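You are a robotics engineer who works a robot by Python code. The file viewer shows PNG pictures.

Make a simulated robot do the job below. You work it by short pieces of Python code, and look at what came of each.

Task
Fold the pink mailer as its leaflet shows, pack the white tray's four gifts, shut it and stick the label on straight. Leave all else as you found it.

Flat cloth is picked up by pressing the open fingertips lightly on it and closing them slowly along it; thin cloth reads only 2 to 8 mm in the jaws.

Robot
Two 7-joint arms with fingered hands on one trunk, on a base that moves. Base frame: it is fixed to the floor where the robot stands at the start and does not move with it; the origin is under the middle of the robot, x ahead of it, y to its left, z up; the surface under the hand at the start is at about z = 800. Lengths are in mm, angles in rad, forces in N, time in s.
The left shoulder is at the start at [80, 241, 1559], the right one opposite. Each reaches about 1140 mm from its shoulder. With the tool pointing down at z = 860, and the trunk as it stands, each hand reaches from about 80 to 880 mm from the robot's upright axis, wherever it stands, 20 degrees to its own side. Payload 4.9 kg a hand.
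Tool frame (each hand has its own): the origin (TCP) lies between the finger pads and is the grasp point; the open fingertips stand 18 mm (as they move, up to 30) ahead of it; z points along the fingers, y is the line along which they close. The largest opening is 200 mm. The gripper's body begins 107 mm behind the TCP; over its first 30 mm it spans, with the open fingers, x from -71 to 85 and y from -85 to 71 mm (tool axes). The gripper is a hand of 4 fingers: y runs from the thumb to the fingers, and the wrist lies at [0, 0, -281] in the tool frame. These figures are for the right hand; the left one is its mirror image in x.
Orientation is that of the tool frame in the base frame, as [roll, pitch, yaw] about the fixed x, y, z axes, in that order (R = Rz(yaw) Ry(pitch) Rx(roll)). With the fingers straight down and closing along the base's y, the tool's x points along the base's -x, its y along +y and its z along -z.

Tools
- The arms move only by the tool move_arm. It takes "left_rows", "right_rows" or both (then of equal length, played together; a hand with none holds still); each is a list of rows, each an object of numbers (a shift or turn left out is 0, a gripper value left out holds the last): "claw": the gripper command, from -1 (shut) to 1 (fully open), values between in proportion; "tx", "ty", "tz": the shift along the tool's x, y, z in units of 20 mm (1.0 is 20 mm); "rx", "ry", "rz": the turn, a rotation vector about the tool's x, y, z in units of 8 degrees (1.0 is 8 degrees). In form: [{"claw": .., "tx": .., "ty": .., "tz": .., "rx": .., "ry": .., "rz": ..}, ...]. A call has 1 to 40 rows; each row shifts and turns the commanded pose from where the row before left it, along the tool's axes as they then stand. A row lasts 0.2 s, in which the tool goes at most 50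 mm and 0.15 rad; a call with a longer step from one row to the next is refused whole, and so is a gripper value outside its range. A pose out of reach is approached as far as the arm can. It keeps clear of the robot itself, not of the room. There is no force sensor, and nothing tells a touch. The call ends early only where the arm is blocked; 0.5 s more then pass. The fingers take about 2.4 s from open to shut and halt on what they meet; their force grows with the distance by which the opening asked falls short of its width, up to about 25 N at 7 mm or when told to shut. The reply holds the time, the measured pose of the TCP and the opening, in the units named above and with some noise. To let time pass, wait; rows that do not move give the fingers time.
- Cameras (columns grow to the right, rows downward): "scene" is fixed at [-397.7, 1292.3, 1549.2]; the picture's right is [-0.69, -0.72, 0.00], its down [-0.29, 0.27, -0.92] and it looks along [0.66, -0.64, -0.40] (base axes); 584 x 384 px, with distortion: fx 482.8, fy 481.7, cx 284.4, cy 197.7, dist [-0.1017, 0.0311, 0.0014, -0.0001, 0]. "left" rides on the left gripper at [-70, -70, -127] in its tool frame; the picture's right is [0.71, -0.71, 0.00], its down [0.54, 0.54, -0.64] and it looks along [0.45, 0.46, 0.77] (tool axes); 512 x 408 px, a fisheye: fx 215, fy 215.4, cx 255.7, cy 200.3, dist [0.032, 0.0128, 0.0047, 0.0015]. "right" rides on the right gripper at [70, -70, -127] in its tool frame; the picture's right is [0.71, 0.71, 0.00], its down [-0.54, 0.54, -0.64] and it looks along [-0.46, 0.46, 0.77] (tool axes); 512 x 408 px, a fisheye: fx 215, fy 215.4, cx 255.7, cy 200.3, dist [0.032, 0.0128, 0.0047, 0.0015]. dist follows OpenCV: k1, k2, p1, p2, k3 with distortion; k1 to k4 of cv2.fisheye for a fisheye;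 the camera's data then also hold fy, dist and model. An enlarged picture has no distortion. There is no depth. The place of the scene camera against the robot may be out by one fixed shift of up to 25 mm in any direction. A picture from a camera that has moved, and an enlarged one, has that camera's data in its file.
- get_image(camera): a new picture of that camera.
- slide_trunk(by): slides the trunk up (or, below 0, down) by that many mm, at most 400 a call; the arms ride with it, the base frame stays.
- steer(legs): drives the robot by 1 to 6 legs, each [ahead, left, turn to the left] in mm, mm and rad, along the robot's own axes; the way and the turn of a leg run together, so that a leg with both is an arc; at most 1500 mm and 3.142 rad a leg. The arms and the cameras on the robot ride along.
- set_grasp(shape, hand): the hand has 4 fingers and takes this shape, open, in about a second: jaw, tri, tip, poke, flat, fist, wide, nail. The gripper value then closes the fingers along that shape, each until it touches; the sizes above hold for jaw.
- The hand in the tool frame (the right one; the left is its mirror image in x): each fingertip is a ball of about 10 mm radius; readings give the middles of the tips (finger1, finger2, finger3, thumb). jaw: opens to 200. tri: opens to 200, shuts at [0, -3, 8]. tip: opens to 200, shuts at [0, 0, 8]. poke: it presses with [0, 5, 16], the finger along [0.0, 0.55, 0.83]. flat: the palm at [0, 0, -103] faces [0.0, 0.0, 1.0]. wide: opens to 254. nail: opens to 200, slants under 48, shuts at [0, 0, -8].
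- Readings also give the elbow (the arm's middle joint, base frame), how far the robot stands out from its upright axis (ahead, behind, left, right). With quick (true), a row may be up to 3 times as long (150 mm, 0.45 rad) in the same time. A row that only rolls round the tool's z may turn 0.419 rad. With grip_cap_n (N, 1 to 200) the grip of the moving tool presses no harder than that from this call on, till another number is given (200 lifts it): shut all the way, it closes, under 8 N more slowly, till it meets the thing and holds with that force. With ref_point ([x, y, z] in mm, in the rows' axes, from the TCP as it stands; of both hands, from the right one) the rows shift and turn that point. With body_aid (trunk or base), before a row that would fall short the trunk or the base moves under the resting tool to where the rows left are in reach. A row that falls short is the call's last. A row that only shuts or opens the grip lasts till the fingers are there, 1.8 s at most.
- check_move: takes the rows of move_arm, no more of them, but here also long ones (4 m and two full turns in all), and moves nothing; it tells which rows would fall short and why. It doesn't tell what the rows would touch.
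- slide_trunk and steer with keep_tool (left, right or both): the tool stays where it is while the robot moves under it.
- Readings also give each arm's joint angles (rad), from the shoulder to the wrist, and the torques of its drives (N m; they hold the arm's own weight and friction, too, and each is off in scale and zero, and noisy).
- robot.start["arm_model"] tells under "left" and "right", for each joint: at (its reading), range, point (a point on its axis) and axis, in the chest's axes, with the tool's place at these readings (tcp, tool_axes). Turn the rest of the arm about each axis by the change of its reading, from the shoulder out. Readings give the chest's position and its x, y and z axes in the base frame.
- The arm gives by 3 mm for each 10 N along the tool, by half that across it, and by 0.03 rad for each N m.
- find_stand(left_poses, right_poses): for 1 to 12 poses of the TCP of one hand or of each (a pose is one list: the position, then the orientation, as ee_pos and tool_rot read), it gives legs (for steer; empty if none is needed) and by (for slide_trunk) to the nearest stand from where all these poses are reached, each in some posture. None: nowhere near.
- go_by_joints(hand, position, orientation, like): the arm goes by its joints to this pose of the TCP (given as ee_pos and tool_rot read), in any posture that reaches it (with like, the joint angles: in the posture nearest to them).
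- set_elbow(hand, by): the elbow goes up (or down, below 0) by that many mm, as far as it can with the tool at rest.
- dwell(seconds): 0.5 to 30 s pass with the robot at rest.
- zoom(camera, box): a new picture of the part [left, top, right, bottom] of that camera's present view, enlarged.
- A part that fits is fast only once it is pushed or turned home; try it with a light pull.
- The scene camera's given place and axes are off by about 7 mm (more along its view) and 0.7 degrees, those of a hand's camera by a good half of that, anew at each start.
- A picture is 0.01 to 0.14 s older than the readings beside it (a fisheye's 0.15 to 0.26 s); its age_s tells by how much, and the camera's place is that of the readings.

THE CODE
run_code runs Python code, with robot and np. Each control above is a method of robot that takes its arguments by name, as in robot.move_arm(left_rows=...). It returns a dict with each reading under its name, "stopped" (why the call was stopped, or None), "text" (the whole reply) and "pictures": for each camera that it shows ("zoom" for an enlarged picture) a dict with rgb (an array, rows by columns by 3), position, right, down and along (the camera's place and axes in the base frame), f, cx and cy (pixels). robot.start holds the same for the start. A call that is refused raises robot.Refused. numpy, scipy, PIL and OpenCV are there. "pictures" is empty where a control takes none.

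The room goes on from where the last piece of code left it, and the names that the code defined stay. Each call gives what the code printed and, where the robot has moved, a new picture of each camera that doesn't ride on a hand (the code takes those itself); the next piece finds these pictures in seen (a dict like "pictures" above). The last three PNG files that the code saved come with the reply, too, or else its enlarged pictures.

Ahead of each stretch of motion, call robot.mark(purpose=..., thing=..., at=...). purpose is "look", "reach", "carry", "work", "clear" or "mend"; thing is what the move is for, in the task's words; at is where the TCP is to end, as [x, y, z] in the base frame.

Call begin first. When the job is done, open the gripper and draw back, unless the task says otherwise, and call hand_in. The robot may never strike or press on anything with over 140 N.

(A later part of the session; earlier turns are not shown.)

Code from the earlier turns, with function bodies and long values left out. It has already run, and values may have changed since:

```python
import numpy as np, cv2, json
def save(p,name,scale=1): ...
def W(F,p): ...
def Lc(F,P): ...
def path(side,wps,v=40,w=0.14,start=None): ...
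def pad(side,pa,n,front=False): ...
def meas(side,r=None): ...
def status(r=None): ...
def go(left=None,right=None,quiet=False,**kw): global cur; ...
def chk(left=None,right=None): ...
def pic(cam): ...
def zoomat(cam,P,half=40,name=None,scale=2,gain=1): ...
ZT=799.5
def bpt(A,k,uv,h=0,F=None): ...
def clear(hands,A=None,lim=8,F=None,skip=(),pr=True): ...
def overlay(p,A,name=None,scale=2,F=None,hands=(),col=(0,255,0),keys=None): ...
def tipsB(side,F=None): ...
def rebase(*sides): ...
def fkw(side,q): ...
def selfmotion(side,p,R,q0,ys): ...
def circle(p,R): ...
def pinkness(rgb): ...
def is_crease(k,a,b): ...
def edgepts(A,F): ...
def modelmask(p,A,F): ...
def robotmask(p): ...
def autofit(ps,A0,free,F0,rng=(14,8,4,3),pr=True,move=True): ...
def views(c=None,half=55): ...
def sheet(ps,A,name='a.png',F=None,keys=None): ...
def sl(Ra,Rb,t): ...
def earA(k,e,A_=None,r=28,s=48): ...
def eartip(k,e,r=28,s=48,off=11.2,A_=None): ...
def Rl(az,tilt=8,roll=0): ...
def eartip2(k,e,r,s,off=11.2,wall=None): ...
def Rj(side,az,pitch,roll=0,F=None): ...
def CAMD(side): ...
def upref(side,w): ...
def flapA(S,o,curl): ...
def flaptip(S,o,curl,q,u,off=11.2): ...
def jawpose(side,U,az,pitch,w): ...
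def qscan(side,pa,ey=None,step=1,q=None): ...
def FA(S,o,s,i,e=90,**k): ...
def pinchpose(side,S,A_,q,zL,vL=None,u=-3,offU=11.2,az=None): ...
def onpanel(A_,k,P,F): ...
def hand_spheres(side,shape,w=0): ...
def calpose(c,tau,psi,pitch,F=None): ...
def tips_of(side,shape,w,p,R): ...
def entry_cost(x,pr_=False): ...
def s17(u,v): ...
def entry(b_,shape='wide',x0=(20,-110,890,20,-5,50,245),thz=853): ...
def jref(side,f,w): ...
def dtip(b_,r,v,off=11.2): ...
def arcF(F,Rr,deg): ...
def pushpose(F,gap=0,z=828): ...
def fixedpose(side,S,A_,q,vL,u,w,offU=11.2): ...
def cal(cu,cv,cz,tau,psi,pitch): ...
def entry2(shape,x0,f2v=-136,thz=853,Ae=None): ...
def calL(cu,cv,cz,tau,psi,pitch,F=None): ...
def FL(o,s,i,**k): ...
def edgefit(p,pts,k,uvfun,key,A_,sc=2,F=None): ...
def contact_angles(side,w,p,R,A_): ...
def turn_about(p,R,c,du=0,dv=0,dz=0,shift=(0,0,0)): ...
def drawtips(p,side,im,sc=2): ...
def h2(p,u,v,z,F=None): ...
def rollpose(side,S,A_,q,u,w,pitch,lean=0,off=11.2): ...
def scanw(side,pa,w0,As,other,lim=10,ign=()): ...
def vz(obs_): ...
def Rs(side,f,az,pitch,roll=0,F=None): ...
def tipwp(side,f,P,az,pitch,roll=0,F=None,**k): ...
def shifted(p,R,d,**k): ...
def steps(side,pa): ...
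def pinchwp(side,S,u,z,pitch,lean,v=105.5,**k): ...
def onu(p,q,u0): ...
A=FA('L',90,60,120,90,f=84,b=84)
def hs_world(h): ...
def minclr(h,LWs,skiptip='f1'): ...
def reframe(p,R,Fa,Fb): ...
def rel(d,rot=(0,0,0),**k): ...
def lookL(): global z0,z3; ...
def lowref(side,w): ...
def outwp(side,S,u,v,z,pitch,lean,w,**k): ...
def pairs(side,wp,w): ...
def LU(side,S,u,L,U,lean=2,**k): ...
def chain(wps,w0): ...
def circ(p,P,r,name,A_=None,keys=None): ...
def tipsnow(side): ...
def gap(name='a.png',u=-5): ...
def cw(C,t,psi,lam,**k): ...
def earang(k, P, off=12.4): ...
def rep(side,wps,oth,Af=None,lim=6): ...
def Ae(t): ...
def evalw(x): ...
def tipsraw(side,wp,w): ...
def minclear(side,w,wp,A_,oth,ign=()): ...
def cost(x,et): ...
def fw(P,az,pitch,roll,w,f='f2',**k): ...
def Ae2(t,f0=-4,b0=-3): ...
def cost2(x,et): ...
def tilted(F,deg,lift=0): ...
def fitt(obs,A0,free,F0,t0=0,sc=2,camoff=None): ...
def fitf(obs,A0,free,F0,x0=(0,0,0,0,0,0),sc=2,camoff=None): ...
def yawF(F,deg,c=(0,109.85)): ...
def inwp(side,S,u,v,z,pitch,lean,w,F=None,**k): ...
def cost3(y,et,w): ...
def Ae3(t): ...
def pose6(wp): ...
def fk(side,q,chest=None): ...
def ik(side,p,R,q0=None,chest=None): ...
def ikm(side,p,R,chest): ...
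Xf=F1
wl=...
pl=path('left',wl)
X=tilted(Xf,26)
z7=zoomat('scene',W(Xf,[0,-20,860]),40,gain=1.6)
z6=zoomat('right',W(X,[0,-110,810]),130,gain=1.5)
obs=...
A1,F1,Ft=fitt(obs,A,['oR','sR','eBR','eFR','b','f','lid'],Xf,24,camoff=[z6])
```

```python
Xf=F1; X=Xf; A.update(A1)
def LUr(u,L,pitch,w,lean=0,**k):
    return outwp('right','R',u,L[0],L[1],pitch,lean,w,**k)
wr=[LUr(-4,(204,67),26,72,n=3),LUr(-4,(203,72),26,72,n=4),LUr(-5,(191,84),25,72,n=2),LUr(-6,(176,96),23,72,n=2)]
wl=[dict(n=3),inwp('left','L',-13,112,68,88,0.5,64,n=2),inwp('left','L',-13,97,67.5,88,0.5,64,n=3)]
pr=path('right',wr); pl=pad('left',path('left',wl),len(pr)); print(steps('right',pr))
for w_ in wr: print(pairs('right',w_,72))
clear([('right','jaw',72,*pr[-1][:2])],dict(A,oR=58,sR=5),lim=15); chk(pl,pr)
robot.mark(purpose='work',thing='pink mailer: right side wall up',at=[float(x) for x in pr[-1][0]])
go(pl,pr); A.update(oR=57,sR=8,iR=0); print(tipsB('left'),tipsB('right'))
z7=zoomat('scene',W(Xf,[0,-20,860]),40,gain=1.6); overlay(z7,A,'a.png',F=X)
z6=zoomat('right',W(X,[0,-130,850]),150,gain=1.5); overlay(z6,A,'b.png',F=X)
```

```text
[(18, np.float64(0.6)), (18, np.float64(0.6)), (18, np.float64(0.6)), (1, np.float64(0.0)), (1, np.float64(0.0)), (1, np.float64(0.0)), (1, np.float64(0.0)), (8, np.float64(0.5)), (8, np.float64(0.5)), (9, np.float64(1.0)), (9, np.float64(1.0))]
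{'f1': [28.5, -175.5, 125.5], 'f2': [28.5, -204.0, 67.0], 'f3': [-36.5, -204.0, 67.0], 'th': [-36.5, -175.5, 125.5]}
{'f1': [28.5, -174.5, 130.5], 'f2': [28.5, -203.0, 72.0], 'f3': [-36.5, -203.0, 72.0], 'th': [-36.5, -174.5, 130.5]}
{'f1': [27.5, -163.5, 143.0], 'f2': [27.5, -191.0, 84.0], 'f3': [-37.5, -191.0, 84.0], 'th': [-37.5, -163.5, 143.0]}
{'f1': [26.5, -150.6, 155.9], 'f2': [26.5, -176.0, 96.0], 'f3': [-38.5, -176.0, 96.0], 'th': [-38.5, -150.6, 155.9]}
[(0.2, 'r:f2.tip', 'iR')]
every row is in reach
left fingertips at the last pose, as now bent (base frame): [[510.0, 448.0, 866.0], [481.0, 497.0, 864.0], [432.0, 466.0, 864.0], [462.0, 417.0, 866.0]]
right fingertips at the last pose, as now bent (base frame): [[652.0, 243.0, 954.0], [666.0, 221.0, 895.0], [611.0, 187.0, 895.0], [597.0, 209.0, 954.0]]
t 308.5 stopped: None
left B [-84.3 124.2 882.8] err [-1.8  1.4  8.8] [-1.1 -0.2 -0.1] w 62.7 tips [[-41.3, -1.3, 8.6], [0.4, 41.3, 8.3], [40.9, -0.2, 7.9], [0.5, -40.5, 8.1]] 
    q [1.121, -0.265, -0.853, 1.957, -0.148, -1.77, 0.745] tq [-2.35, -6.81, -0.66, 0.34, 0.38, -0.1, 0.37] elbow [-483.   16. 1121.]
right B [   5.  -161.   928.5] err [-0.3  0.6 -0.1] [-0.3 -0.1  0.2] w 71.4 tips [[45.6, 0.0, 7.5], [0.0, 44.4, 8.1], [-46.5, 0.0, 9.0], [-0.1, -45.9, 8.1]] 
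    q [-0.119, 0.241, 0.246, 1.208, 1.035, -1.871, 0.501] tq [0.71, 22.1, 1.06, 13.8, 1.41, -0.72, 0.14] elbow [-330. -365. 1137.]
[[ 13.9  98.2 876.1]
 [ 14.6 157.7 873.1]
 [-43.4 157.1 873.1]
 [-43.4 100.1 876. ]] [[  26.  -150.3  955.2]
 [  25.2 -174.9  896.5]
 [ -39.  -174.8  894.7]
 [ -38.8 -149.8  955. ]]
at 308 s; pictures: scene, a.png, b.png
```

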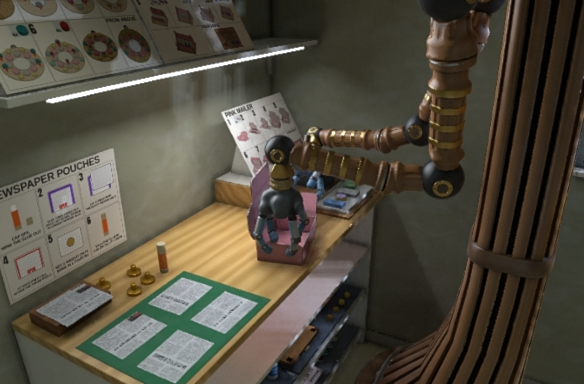

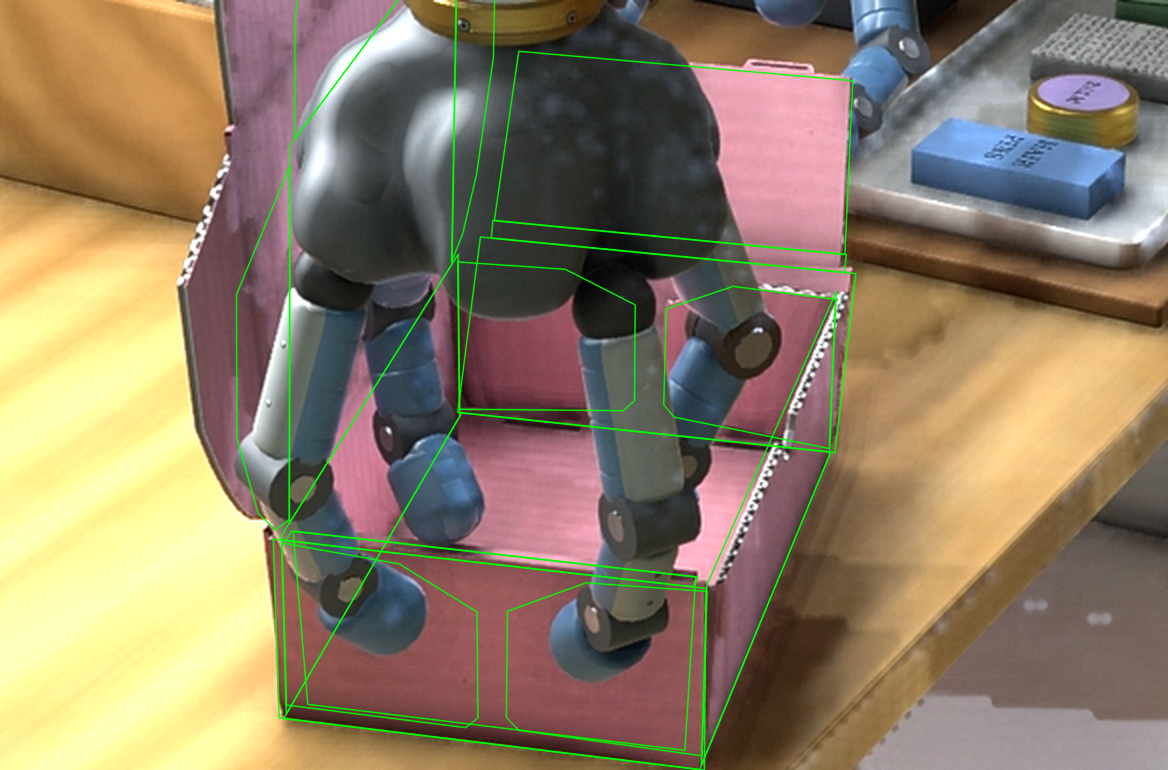

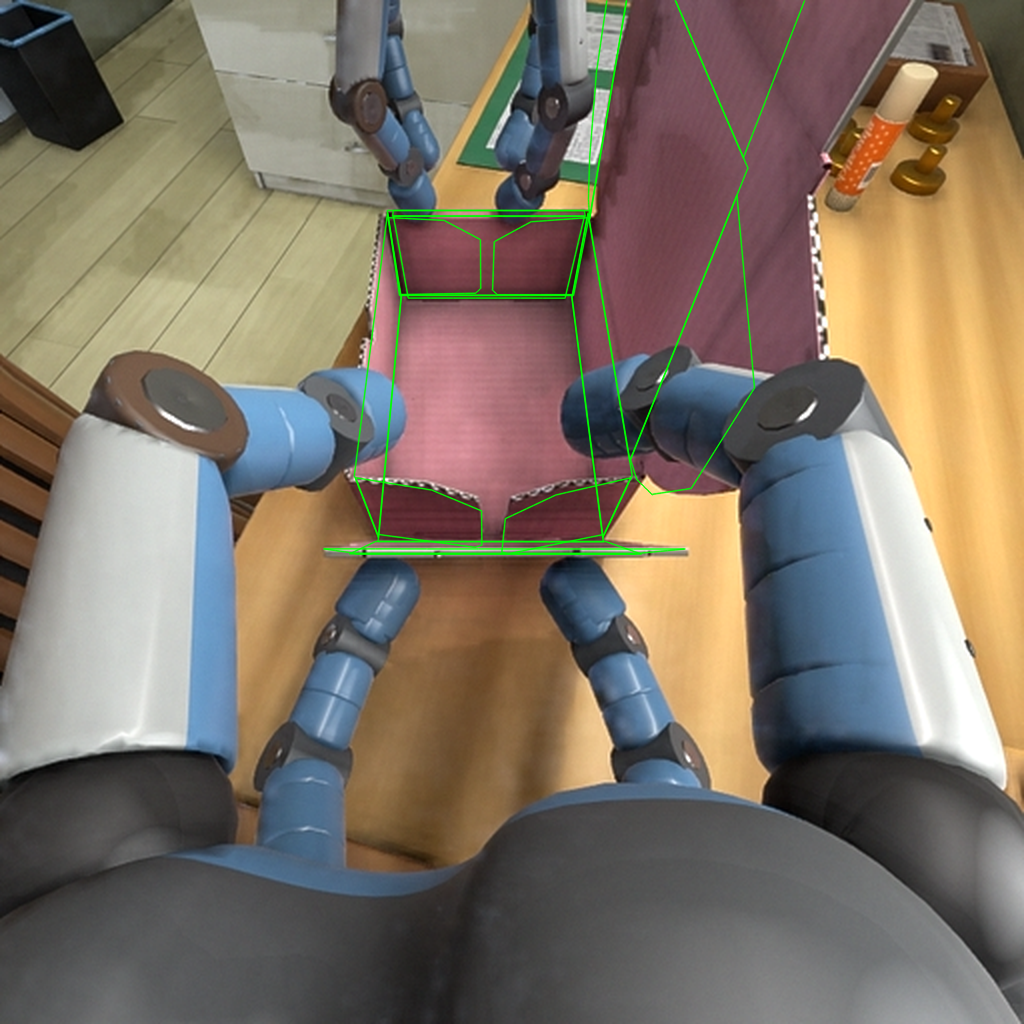

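```python
A.update(f=86,b=85.5,eFR=86,eBR=86)
def Lq(o,s,i,q,off=12.4):
    P=Lc(X,bpt(FA('R',o,s,i,90),'iR',(0,-(178.3+q)),-off)); return (-P[1],P[2]-ZT)
S_=[(72,8,3,47,22),(86,10,5,47,22),(90,20,15,47,24),(90,32,26,47,28),(90,44,38,47,33)]
wr=[LUr(-6,Lq(o,s,i,q),pt,72,n=2) for o,s,i,q,pt in S_]
wr+=[LUr(-6,(100,101),24,72,n=2),LUr(-6,(116,78),15,72,n=2),LUr(-6,(121.5,52),15,72,n=2)]
As=[FA('R',o,s,i,90) for o,s,i,q,pt in S_]+[FA('R',84,26,20,88),FA('R',87,20,15,88),FA('R',90,19,15,90)]
othL=('left','jaw',62,*meas('left'))
for w_,A_ in zip(wr,As):
    o=clear([('right','jaw',72,w_['p'],w_['R']),othL],A_,lim=15,pr=False); print(pairs('right',w_,72),'\n   ',[x for x in o if not x[1].startswith('l:')][:6])
pr=path('right',wr); print(steps('right',pr)); chk(None,pr)
```

```text
{'f1': [26.5, -123.0, 173.0], 'f2': [26.5, -147.4, 112.7], 'f3': [-38.5, -147.4, 112.7], 'th': [-38.5, -123.0, 173.0]} 
    [(1.2, 'r:f3.tip', 'iR')]
{'f1': [26.5, -91.3, 179.4], 'f2': [26.5, -115.7, 119.1], 'f3': [-38.5, -115.7, 119.1], 'th': [-38.5, -91.3, 179.4]} 
    [(1.3, 'r:f3.tip', 'iR')]
{'f1': [26.5, -63.3, 175.4], 'f2': [26.5, -89.7, 116.0], 'f3': [-38.5, -89.7, 116.0], 'th': [-38.5, -63.3, 175.4]} 
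    [(1.2, 'r:f2.tip', 'iR'), (10.1, 'r:f2.prox', 'dR')]
{'f1': [26.5, -41.5, 162.7], 'f2': [26.5, -72.1, 105.2], 'f3': [-38.5, -72.1, 105.2], 'th': [-38.5, -41.5, 162.7]} 
    [(1.2, 'r:f2.tip', 'iR'), (9.7, 'r:f2.prox', 'dR'), (14.9, 'r:f1.prox', 't')]
{'f1': [26.5, -24.1, 142.4], 'f2': [26.5, -59.5, 87.8], 'f3': [-38.5, -59.5, 87.8], 'th': [-38.5, -24.1, 142.4]} 
    [(1.2, 'r:f3.tip', 'iR'), (9.1, 'r:f2.prox', 'dR'), (13.1, 'r:f2.mid', 'sR'), (14.0, 'r:f1.prox', 'lid'), (14.0, 'r:f1.prox', 't')]
{'f1': [26.5, -73.5, 160.4], 'f2': [26.5, -100.0, 101.0], 'f3': [-38.5, -100.0, 101.0], 'th': [-38.5, -73.5, 160.4]} 
    [(-1.3, 'r:f2.tip', 'iR')]
{'f1': [26.5, -99.2, 140.8], 'f2': [26.5, -116.0, 78.0], 'f3': [-38.5, -116.0, 78.0], 'th': [-38.5, -99.2, 140.8]} 
    [(-2.2, 'r:f2.tip', 'iR'), (-1.6, 'r:f2.tip', 'sR'), (3.1, 'r:f2.tip', 'oR'), (7.7, 'r:f3.tip', 'eFR'), (8.7, 'r:f2.tip', 'eBR'), (14.4, 'r:f1.prox', 'dR')]
{'f1': [26.5, -104.7, 114.8], 'f2': [26.5, -121.5, 52.0], 'f3': [-38.5, -121.5, 52.0], 'th': [-38.5, -104.7, 114.8]} 
    [(1.6, 'r:f2.tip', 'oR'), (4.8, 'r:f2.tip', 'eBR'), (4.9, 'r:f3.tip', 'eFR'), (6.7, 'r:f3.tip', 'sR'), (11.9, 'r:f1.prox', 'dR'), (12.0, 'r:th.tip', 'iR')]
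[(16, np.float64(0.5)), (16, np.float64(0.5)), (16, np.float64(0.0)), (16, np.float64(0.0)), (14, np.float64(1.0)), (14, np.float64(1.0)), (11, np.float64(2.0)), (11, np.float64(2.0)), (12, np.float64(2.5)), (12, np.float64(2.5)), (24, np.float64(4.5)), (24, np.float64(4.5)), (15, np.float64(4.5)), (16, np.float64(4.5)), (13, np.float64(0.0)), (13, np.float64(0.0))]
every row is in reach
right fingertips at the last pose, as now bent (base frame): [[628.0, 282.0, 913.0], [636.0, 267.0, 851.0], [581.0, 234.0, 850.0], [573.0, 247.0, 913.0]]
at 308 s; pictures: scene
```

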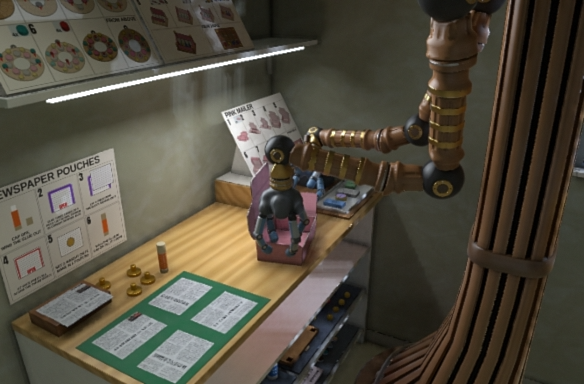

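```python
robot.mark(purpose='work',thing='pink mailer: right side wall up and inner wall bent over',at=[float(x) for x in pr[-1][0]])
go(None,pr); A=FA('R',89,19,15,88); print(tipsB('left'),tipsB('right'))
z7=zoomat('scene',W(Xf,[0,-20,860]),40,gain=1.6); overlay(z7,A,'a.png',F=X)
z6=zoomat('right',W(X,[0,-100,870]),150,gain=1.5); overlay(z6,A,'b.png',F=X)
```

```text
t 312.2 stopped: None
left B [-83.9 124.8 883.2] err [-1.4  1.9  9.2] [-0.9 -0.6 -0.1] w 64.2 tips [[-40.7, 0.1, 8.0], [0.4, 41.3, 8.3], [40.9, -0.2, 7.9], [0.5, -40.5, 8.1]] 
    q [1.117, -0.272, -0.846, 1.96, -0.152, -1.761, 0.74] tq [-1.9, -5.05, -1.01, 1.29, 0.11, 0.23, 0.48] elbow [-488.   13. 1120.]
right B [  -7.4 -116.8  885.1] err [ 0.9 -3.2  0.1] [-0.1  0.3 -0. ] w 72.2 tips [[45.6, 0.0, 7.5], [-0.9, 47.8, 8.6], [-44.9, 0.8, 7.7], [-0.1, -45.9, 8.1]] 
    q [-0.143, 0.291, 0.232, 0.93, 1.131, -1.778, 0.349] tq [-1.88, 20.64, -0.72, 11.99, 0.96, -0.89, 0.19] elbow [-306. -358. 1143.]
[[ 14.9 100.  877.1]
 [ 15.2 158.1 873.8]
 [-42.8 157.5 873.4]
 [-42.9 100.5 876.2]] [[  26.4 -108.5  914.1]
 [  26.9 -124.7  849.4]
 [ -37.4 -125.   852.1]
 [ -38.4 -107.9  914.5]]
at 312 s; pictures: scene, a.png, b.png
```

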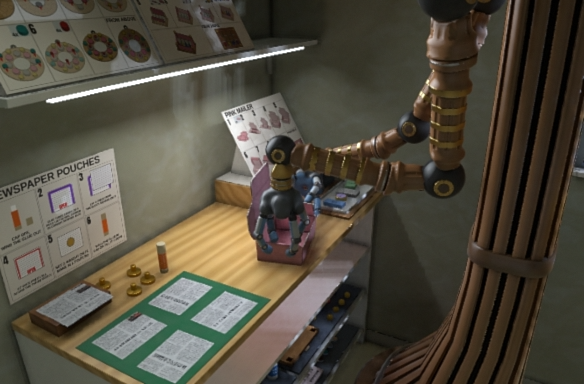

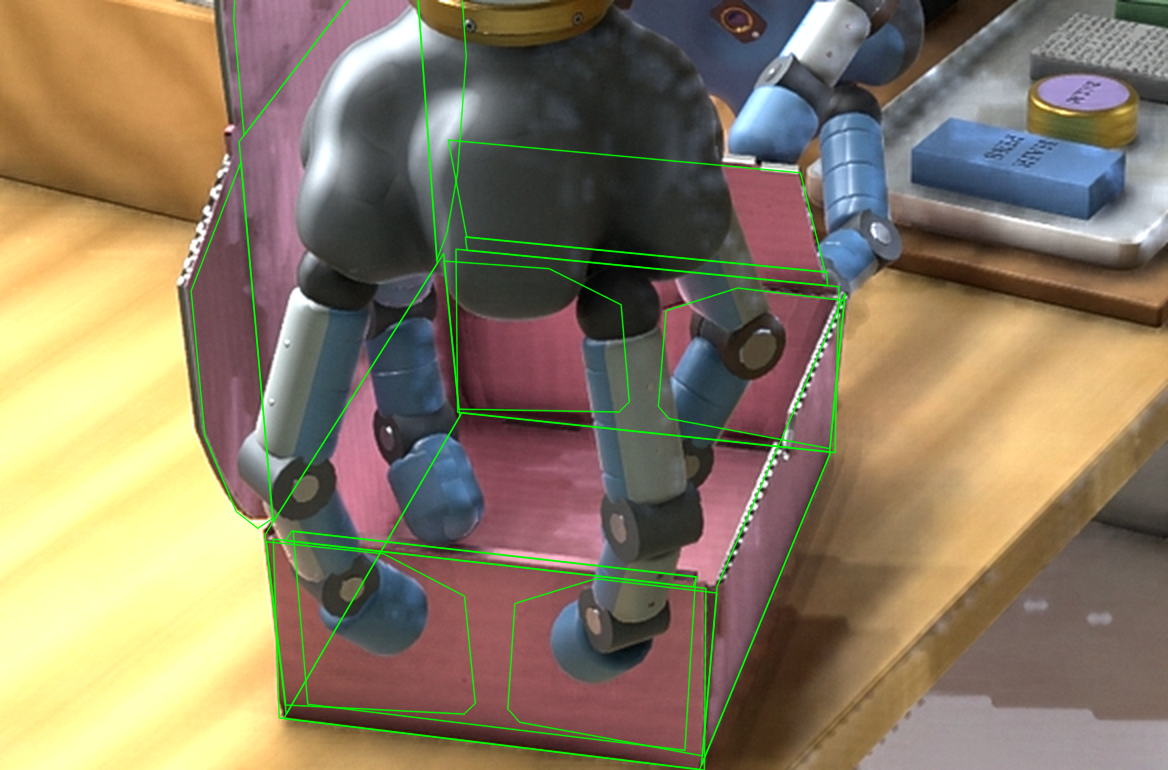

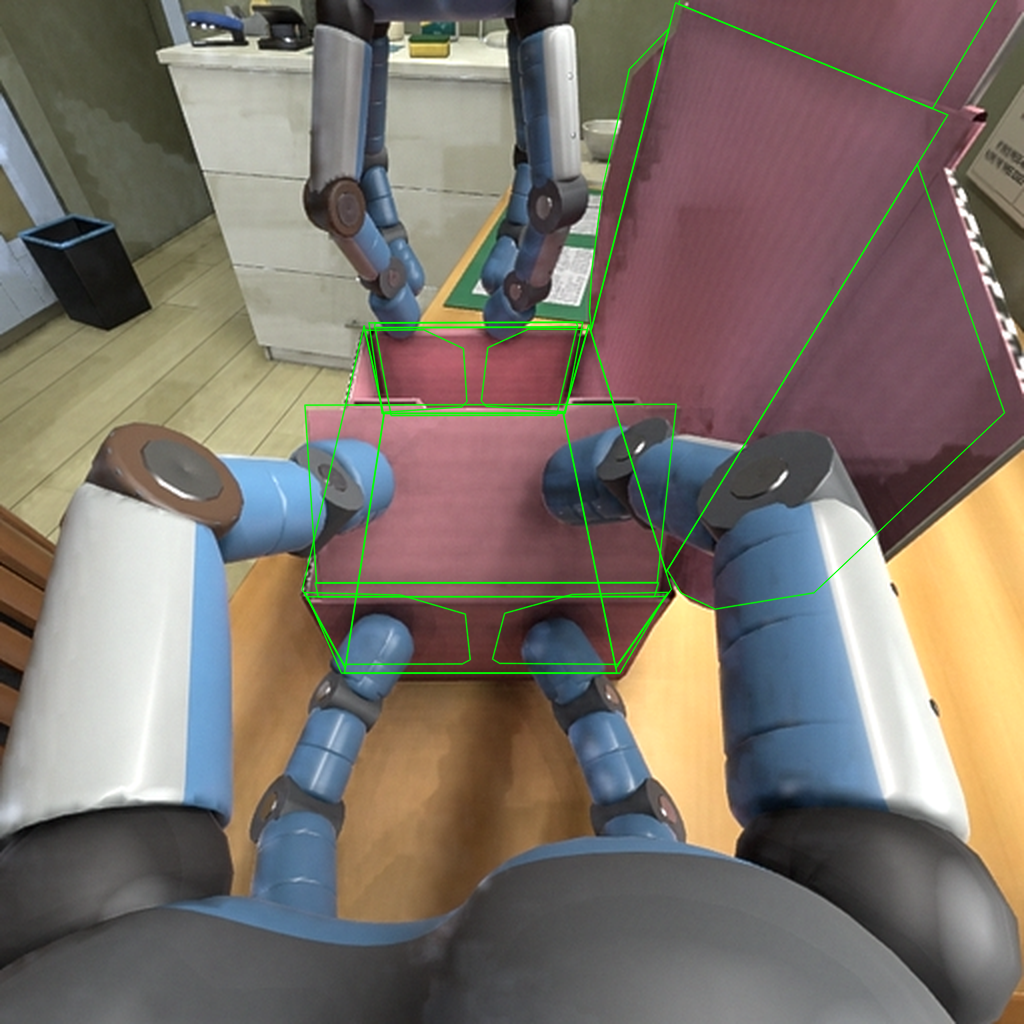

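```python
import inspect,time
pr_=pic('right'); pl_=pic('left')
overlay(pr_,A,'a.png',F=X,keys=['oR','sR','iR','f','b','base'])
save(pl_,'b.png',2)
z=zoomat('scene',W(X,[0,0,ZT+60]),70,'c.png',2)
status()
print(tipsB('left')-[0,0,ZT]); print(tipsB('right')-[0,0,ZT])
```

```text
t 312.2 stopped: None
left B [-83.9 124.8 883.2] err [-1.4  1.9  9.2] [-0.9 -0.6 -0.1] w 64.2 tips [[-40.7, 0.1, 8.0], [0.4, 41.3, 8.3], [40.9, -0.2, 7.9], [0.5, -40.5, 8.1]] 
    q [1.117, -0.272, -0.846, 1.96, -0.152, -1.761, 0.74] tq [-1.9, -5.05, -1.01, 1.29, 0.11, 0.23, 0.48] elbow [-488.   13. 1120.]
right B [  -7.4 -116.8  885.1] err [ 0.9 -3.2  0.1] [-0.1  0.3 -0. ] w 72.2 tips [[45.6, 0.0, 7.5], [-0.9, 47.8, 8.6], [-44.9, 0.8, 7.7], [-0.1, -45.9, 8.1]] 
    q [-0.143, 0.291, 0.232, 0.93, 1.131, -1.778, 0.349] tq [-1.88, 20.64, -0.72, 11.99, 0.96, -0.89, 0.19] elbow [-306. -358. 1143.]
[[ 14.9 100.   77.6]
 [ 15.2 158.1  74.3]
 [-42.8 157.5  73.9]
 [-42.9 100.5  76.7]]
[[  26.4 -108.5  114.6]
 [  26.9 -124.7   49.9]
 [ -37.4 -125.    52.6]
 [ -38.4 -107.9  115. ]]
at 312 s; pictures: a.png, b.png, c.png
```

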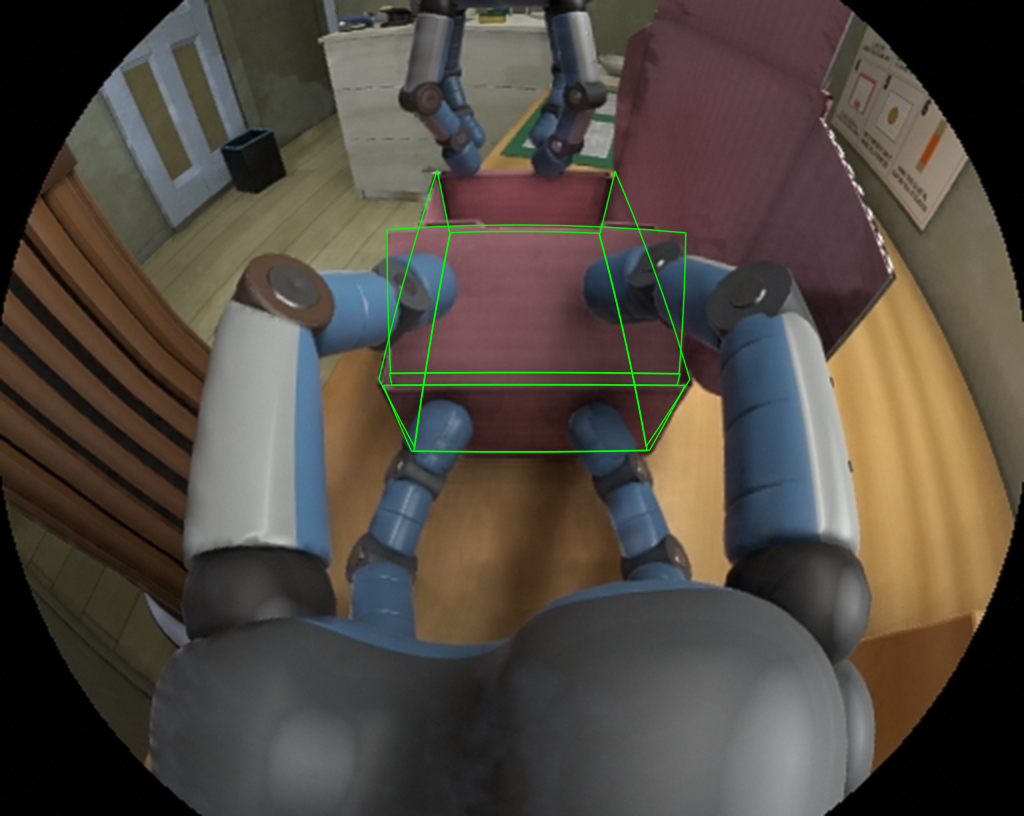

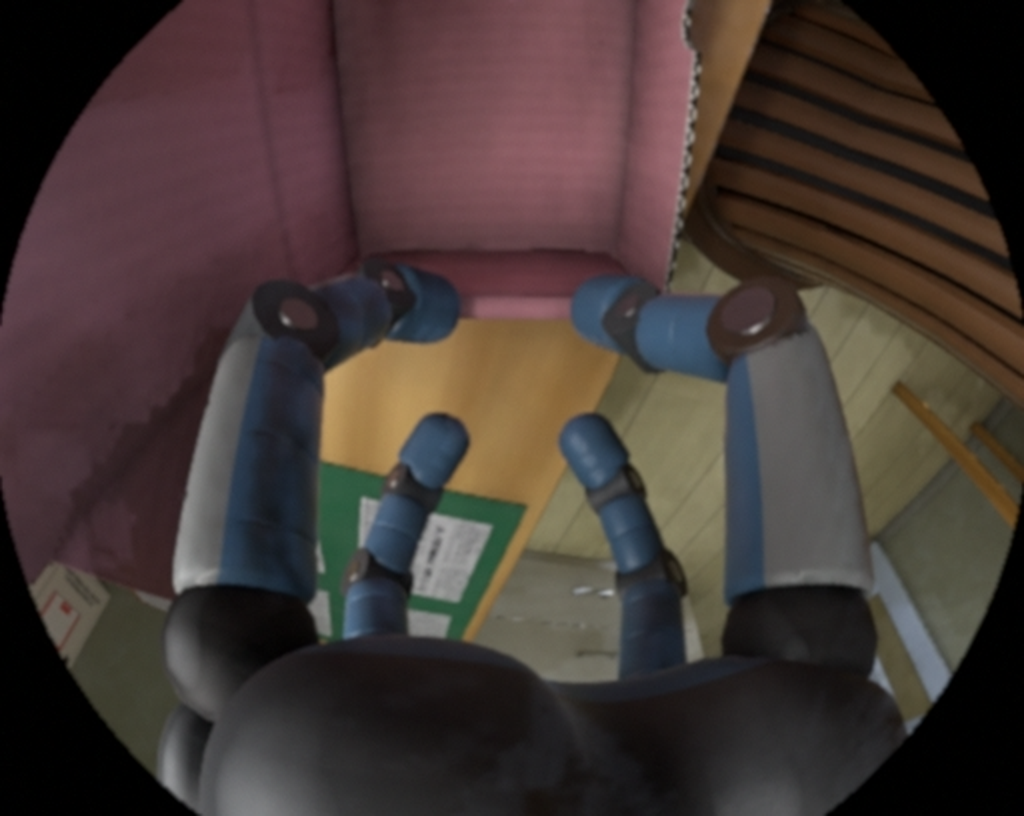

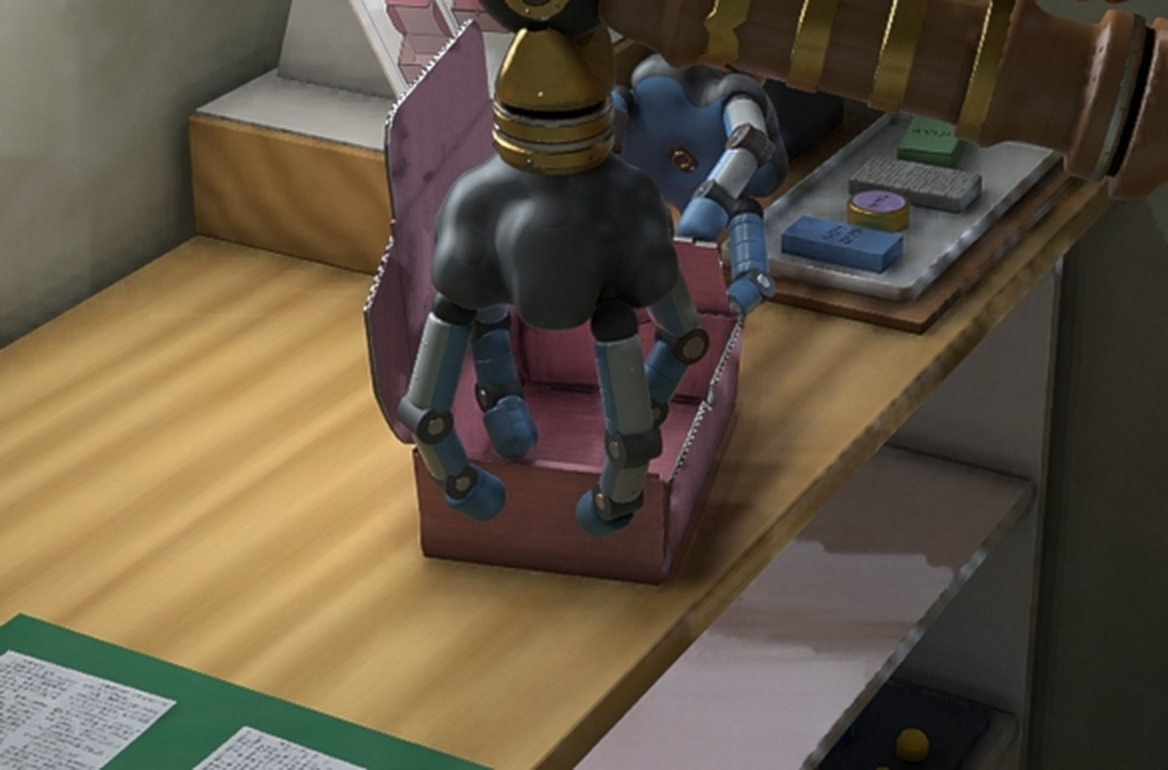

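```python
def AR(phi,o=89.5):
    # split of the bend between the two spine creases
    d=phi-o; s=d/2+2; return FA('R',o,s,d-s,88)
wpsR=[];As=[]
for phi,Lz,q in [(122,51,42),(135,50,42),(150,49,43),(165,47.5,44),(180,46,45),(193,45,45.5),(206,44,46)]:
    a=AR(phi); U=Lq(a['oR'],a['sR'],a['iR'],q); wp=LU('right','R',-6,(121.4,Lz),U,lean=min(2,(phi-110)/25))
    wpsR.append(wp); As.append(a); print(phi,np.round(U,1),round(wp['g'],1))
for phi,L,U in [(226,(121.2,37),(61.5,43)),(241,(121.1,29),(68.9,32.4)),(253,(120.8,24.5),(76.3,26.5)),(262,(120.8,21),(83.5,22.5)),(270,(120.8,19),(90,20))]:
    wpsR.append(LU('right','R',-6,L,U,lean=2)); As.append(AR(phi))
for pl in (88,75,68):
    lw=inwp('left','L',-13,97+11.3*np.radians(88-pl),67.5+9,pl,0.5,64)
    print('left pitch',pl, clear([('left','jaw',64,lw['p'],lw['R'])],A,lim=8,F=X,pr=False))
    for wp,a in zip(wpsR,As):
        o=clear([('right','jaw',wp['g'],wp['p'],wp['R']),('left','jaw',64,lw['p'],lw['R'])],a,lim=8,F=X,pr=False)
        if pl==68: print(round(wp['g']),[x for x in o if not x[1].startswith('l:')][:7])
        else: print(round(wp['g']),[x for x in o if ':' not in x[1]])
```

```text
122 [ 95.6 112.6] 74.5
135 [ 85.7 108.7] 77.1
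150 [ 74.9 102. ] 79.8
165 [66.  92.7] 81.1
180 [59.7 81.2] 80.5
193 [57.1 70.1] 77.6
206 [57.  58.6] 73.3
left pitch 88 [(1.8, 'l:th.tip', 'iL'), (1.8, 'l:th.tip', 'sL'), (5.5, 'l:th.tip', 'oL'), (5.8, 'l:th.tip', 'eFL')]
75 []
77 []
80 []
81 []
80 []
78 [(31.1, 'cam', 'cam')]
73 [(6.7, 'cam', 'cam')]
65 [(1.1, 'cam', 'cam')]
54 [(9.9, 'cam', 'cam')]
43 [(16.3, 'cam', 'cam')]
33 [(21.4, 'cam', 'cam')]
24 [(25.1, 'cam', 'cam')]
left pitch 75 [(1.0, 'l:th.tip', 'iL'), (1.0, 'l:th.tip', 'sL'), (3.8, 'l:th.tip', 'oL'), (4.7, 'l:th.tip', 'eFL')]
75 []
77 []
80 []
81 []
80 []
78 []
73 []
65 []
54 []
43 []
33 []
24 []
left pitch 68 [(0.7, 'l:th.tip', 'iL'), (0.7, 'l:th.tip', 'sL'), (3.0, 'l:th.tip', 'oL'), (4.2, 'l:th.tip', 'eFL')]
75 [(1.1, 'r:f2.tip', 'oR'), (1.1, 'r:th.tip', 'iR'), (3.2, 'r:f2.tip', 'eBR'), (3.7, 'r:f3.tip', 'eFR'), (6.8, 'r:f2.tip', 'sR')]
77 [(0.8, 'r:th.tip', 'iR'), (1.1, 'r:f2.tip', 'oR'), (3.3, 'r:f2.tip', 'eBR'), (3.7, 'r:f3.tip', 'eFR'), (7.3, 'r:f2.tip', 'sR')]
80 [(0.4, 'r:th.tip', 'iR'), (1.1, 'r:f2.tip', 'oR'), (3.3, 'r:f2.tip', 'eBR'), (3.7, 'r:f3.tip', 'eFR'), (7.7, 'r:f2.tip', 'sR')]
81 [(0.0, 'r:th.tip', 'iR'), (1.1, 'r:f2.tip', 'oR'), (3.3, 'r:f2.tip', 'eBR'), (3.8, 'r:f3.tip', 'eFR')]
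80 [(-0.0, 'r:th.tip', 'iR'), (1.1, 'r:f2.tip', 'oR'), (3.3, 'r:f2.tip', 'eBR'), (3.8, 'r:f3.tip', 'eFR')]
78 [(0.1, 'r:th.tip', 'iR'), (1.2, 'r:f2.tip', 'oR'), (3.3, 'r:f2.tip', 'eBR'), (3.7, 'r:f3.tip', 'eFR')]
73 [(0.2, 'r:th.tip', 'iR'), (1.2, 'r:f2.tip', 'oR'), (3.2, 'r:f2.tip', 'eBR'), (3.7, 'r:f3.tip', 'eFR')]
65 [(1.0, 'r:f2.tip', 'oR'), (1.8, 'r:th.tip', 'iR'), (3.0, 'r:f2.tip', 'eBR'), (3.4, 'r:f3.tip', 'eFR')]
54 [(1.0, 'r:f2.tip', 'oR'), (2.1, 'r:th.tip', 'iR'), (2.7, 'r:f2.tip', 'eBR'), (3.2, 'r:f3.tip', 'eFR'), (6.5, 'r:th.mid', 'f')]
43 [(0.7, 'r:f2.tip', 'oR'), (2.3, 'r:f2.tip', 'eBR'), (2.8, 'r:f3.tip', 'eFR'), (2.8, 'r:th.tip', 'iR'), (5.7, 'r:th.mid', 'f')]
33 [(0.8, 'r:f2.tip', 'oR'), (2.2, 'r:f2.tip', 'eBR'), (2.2, 'r:th.tip', 'iR'), (2.6, 'r:f3.tip', 'eFR'), (5.5, 'r:th.prox', 'f')]
24 [(0.8, 'r:f2.tip', 'oR'), (1.8, 'r:th.tip', 'iR'), (2.1, 'r:f2.tip', 'eBR'), (2.5, 'r:f3.tip', 'eFR'), (6.9, 'r:th.prox', 'f'), (7.2, 'r:th.tip', 'base')]
at 312 s; pictures: none, as the robot has not moved
```

```python
w1=[dict(wp,n=2) for wp in wpsR[:7]]
w1[0]['n']=2
pa=path('right',chain(w1,72))
print(steps('right',pa))
pl=path('left',[inwp('left','L',-13,97+2.3,67.5,76,0.5,64,n=8)])
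chk(pl,pa)
robot.mark(purpose='work',thing='right inner wall of the mailer (roll it over)',at=pa[-1][0].round().tolist())
go(pl,pa)
print(tipsB('left')-[0,0,ZT]); print(tipsB('right')-[0,0,ZT])
pr_=pic('right'); pl_=pic('left')
overlay(pr_,AR(206),'a.png',F=X,keys=['oR','sR','iR','f','b','base'])
overlay(pl_,AR(206),'b.png',F=X,keys=['oR','sR','iR','f','b','base','iL'])
z=zoomat('scene',W(X,[0,0,ZT+60]),70,'c.png',2)
```

```text
[(2, np.float64(3.9)), (2, np.float64(3.9)), (3, np.float64(4.3)), (3, np.float64(4.3)), (3, np.float64(5.0)), (3, np.float64(5.0)), (4, np.float64(4.8)), (4, np.float64(4.8)), (4, np.float64(4.8)), (4, np.float64(4.8)), (3, np.float64(4.2)), (3, np.float64(4.2)), (3, np.float64(4.3)), (3, np.float64(4.3))]
every row is in reach
left fingertips at the last pose, as now bent (base frame): [[510.0, 449.0, 866.0], [481.0, 497.0, 852.0], [432.0, 466.0, 852.0], [461.0, 418.0, 866.0]]
right fingertips at the last pose, as now bent (base frame): [[602.0, 321.0, 858.0], [638.0, 266.0, 843.0], [583.0, 234.0, 842.0], [547.0, 287.0, 856.0]]
t 315.5 stopped: None
left B [-82.9 126.5 876.8] err [0.4 0.6 9.2] [-1.2 -0.8 -0.6] w 63.8 tips [[-43.8, 0.3, 9.9], [0.4, 41.3, 8.3], [40.9, -0.2, 7.9], [-0.2, -41.7, 9.2]] 
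    q [1.218, -0.276, -0.782, 1.936, 0.077, -1.772, 0.614] tq [-2.23, -5.09, 0.45, 0.67, -1.72, 0.57, 0.58] elbow [-476.   16. 1122.]
right B [-15.8 -85.7 857.9] err [ 1.  -0.6 -0.7] [ 0.   0.  -0.1] w 71.8 tips [[39.5, -1.7, 5.9], [-1.0, 40.8, 6.0], [-41.0, 0.9, 6.0], [-0.1, -40.7, 6.1]] 
    q [-0.401, 0.134, -0.056, 1.562, 0.22, -1.621, 0.983] tq [-1.53, 16.84, -0.17, 13.54, 0.67, -0.09, 0.22] elbow [-381. -331. 1123.]
[[ 18.4  97.9  76.4]
 [ 16.9 156.4  62. ]
 [-41.1 156.4  61.6]
 [-42.1  99.8  75.8]]
[[  21.1  -62.2   60. ]
 [  22.8 -119.4   47. ]
 [ -33.7 -119.4   45. ]
 [ -34.5  -62.5   57.8]]
at 316 s; pictures: scene, a.png, b.png, c.png
```

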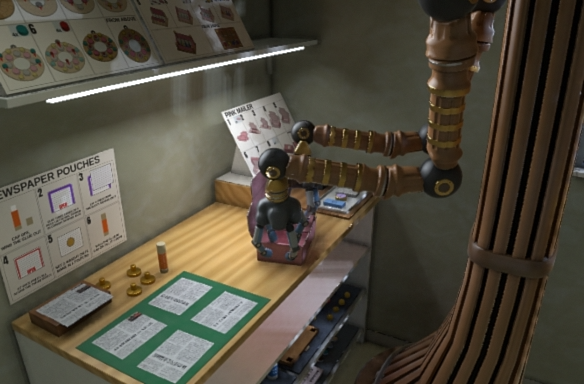

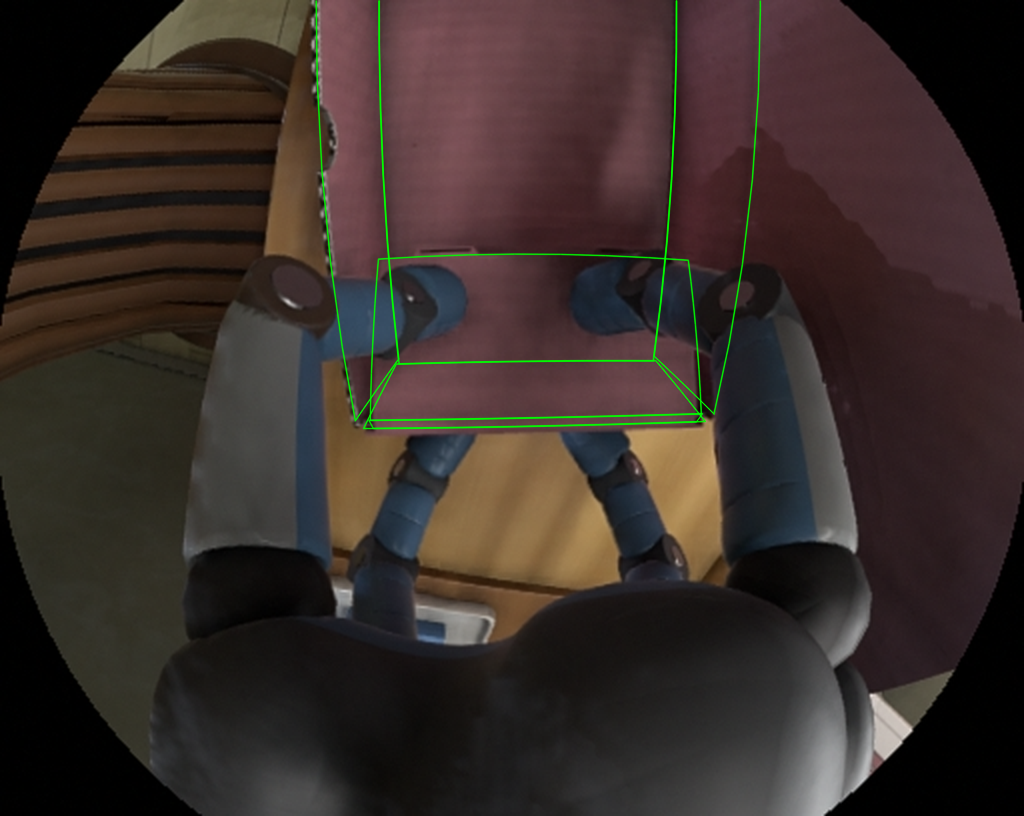

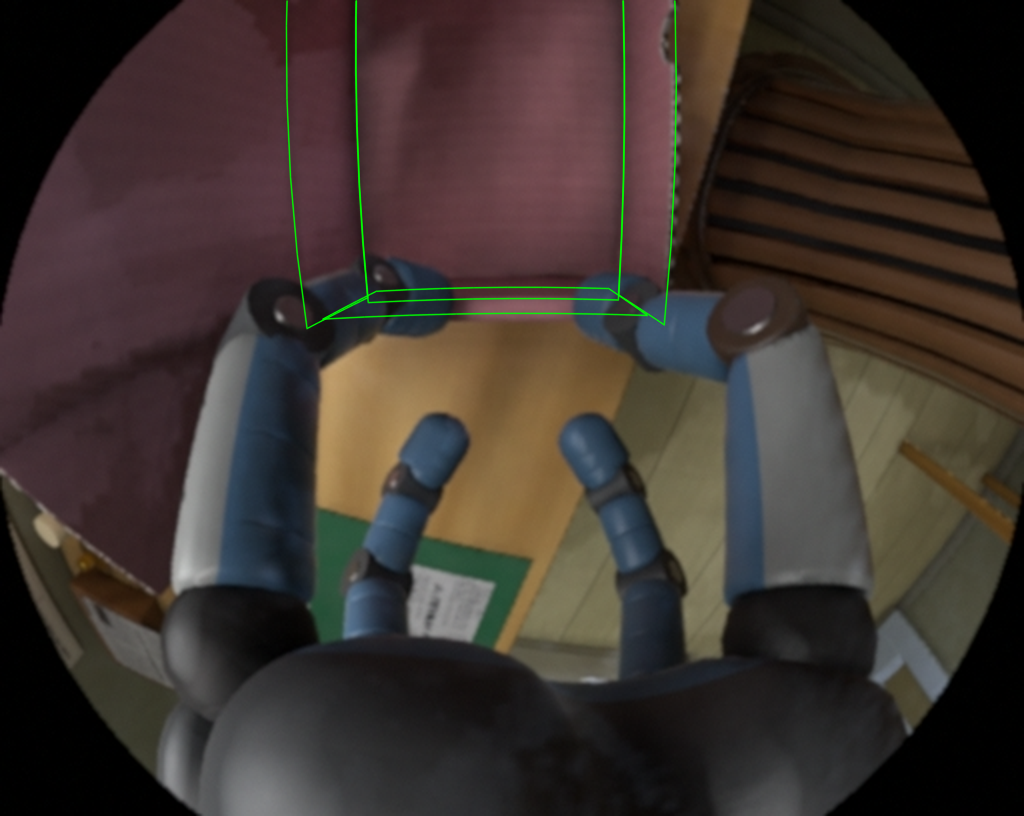

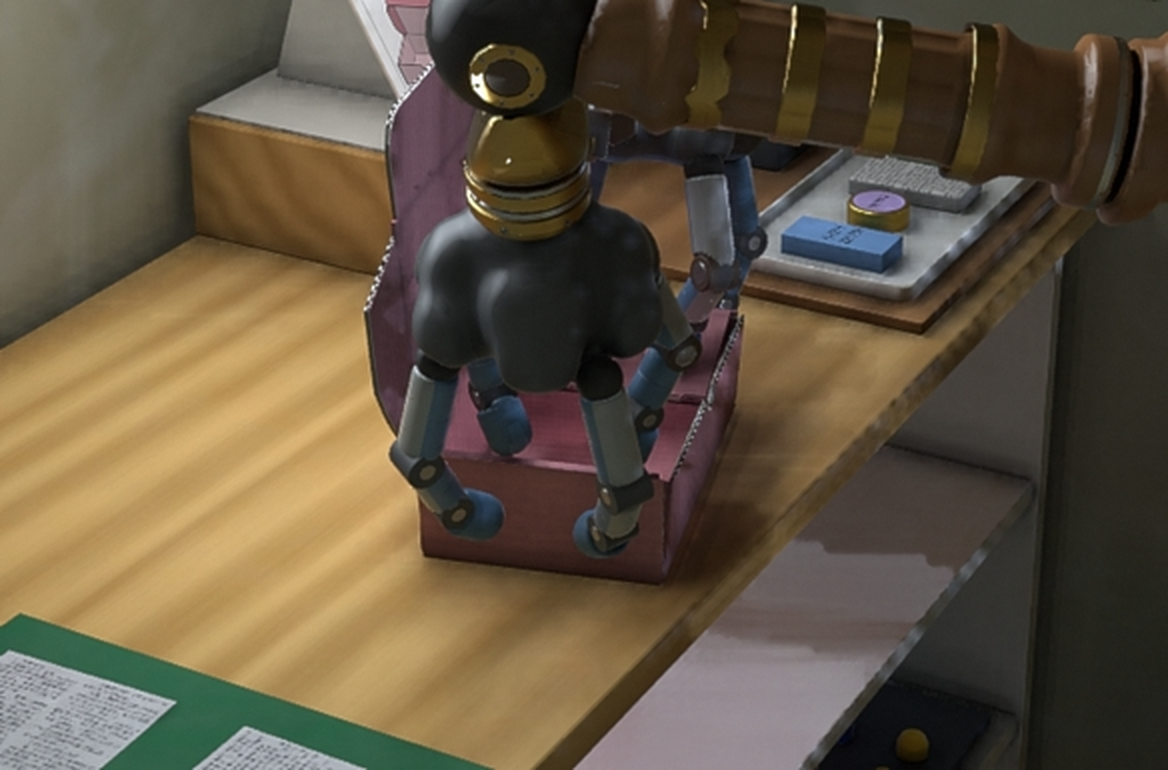

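```python
print(Lc(X,tipsnow('right')).round(1)-[0,0,ZT])
w2=[dict(wp,n=2) for wp in wpsR[7:10]]
pa=path('right',chain(w2,73.3))
print(steps('right',pa))
robot.mark(purpose='work',thing='right inner wall of the mailer (roll it over)',at=pa[-1][0].round().tolist())
go(None,pa)
print(tipsB('left')-[0,0,ZT]); print(tipsB('right')-[0,0,ZT]);print(Lc(X,tipsnow('right')).round(1)-[0,0,ZT])
pr_=pic('right')
overlay(pr_,AR(253),'a.png',F=X,keys=['oR','sR','iR','f','b','base'])
z=zoomat('right',W(X,[0,-92,ZT+10]),70,'b.png',2,1.5)
z=zoomat('scene',W(X,[0,0,ZT+60]),70,'c.png',2)
```

```text
[[  19.1  -64.1   58.5]
 [  22.1 -117.8   46.5]
 [ -33.2 -117.5   44.5]
 [ -33.4  -63.1   58.5]]
[(6, np.float64(3.5)), (6, np.float64(3.5)), (5, np.float64(1.0)), (5, np.float64(1.0)), (3, np.float64(0.6)), (3, np.float64(0.6))]
t 317.4 stopped: None
left B [-80.3 127.1 876. ] err [2.9 1.2 8.4] [-0.5 -1.9 -0.1] w 64.6 tips [[-41.6, 0.3, 6.9], [0.4, 41.3, 8.3], [40.9, -0.2, 7.9], [-0.2, -41.7, 9.2]] 
    q [1.213, -0.29, -0.777, 1.941, 0.065, -1.742, 0.611] tq [-0.83, -4.65, 1.0, 1.35, -2.12, -1.38, 0.43] elbow [-482.    6. 1122.]
right B [-13.1 -91.3 840.3] err [1.4 1.3 7.3] [0.2 0.1 0.2] w 52.9 tips [[17.6, -6.1, -2.2], [-4.8, 21.5, 1.6], [-22.5, 3.8, 1.0], [-0.1, -21.2, 0.0]] 
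    q [-0.44, 0.157, -0.103, 1.506, 0.054, -1.616, 1.052] tq [-0.29, 11.2, 0.77, 7.35, -0.59, -0.06, 0.12] elbow [-378. -318. 1123.]
[[ 19.7 100.4  78.5]
 [ 19.6 156.7  61.9]
 [-38.3 156.2  60.3]
 [-39.2  99.4  74.2]]
[[   3.4  -81.3   44.1]
 [   7.4 -116.5   38.7]
 [ -17.7 -116.6   38.4]
 [ -19.7  -83.2   41. ]]
[[   1.6  -82.6   35.5]
 [   5.4 -118.1   31.5]
 [ -18.8 -117.1   30.5]
 [ -20.6  -84.1   32.5]]
at 317 s; pictures: scene, a.png, b.png, c.png
```

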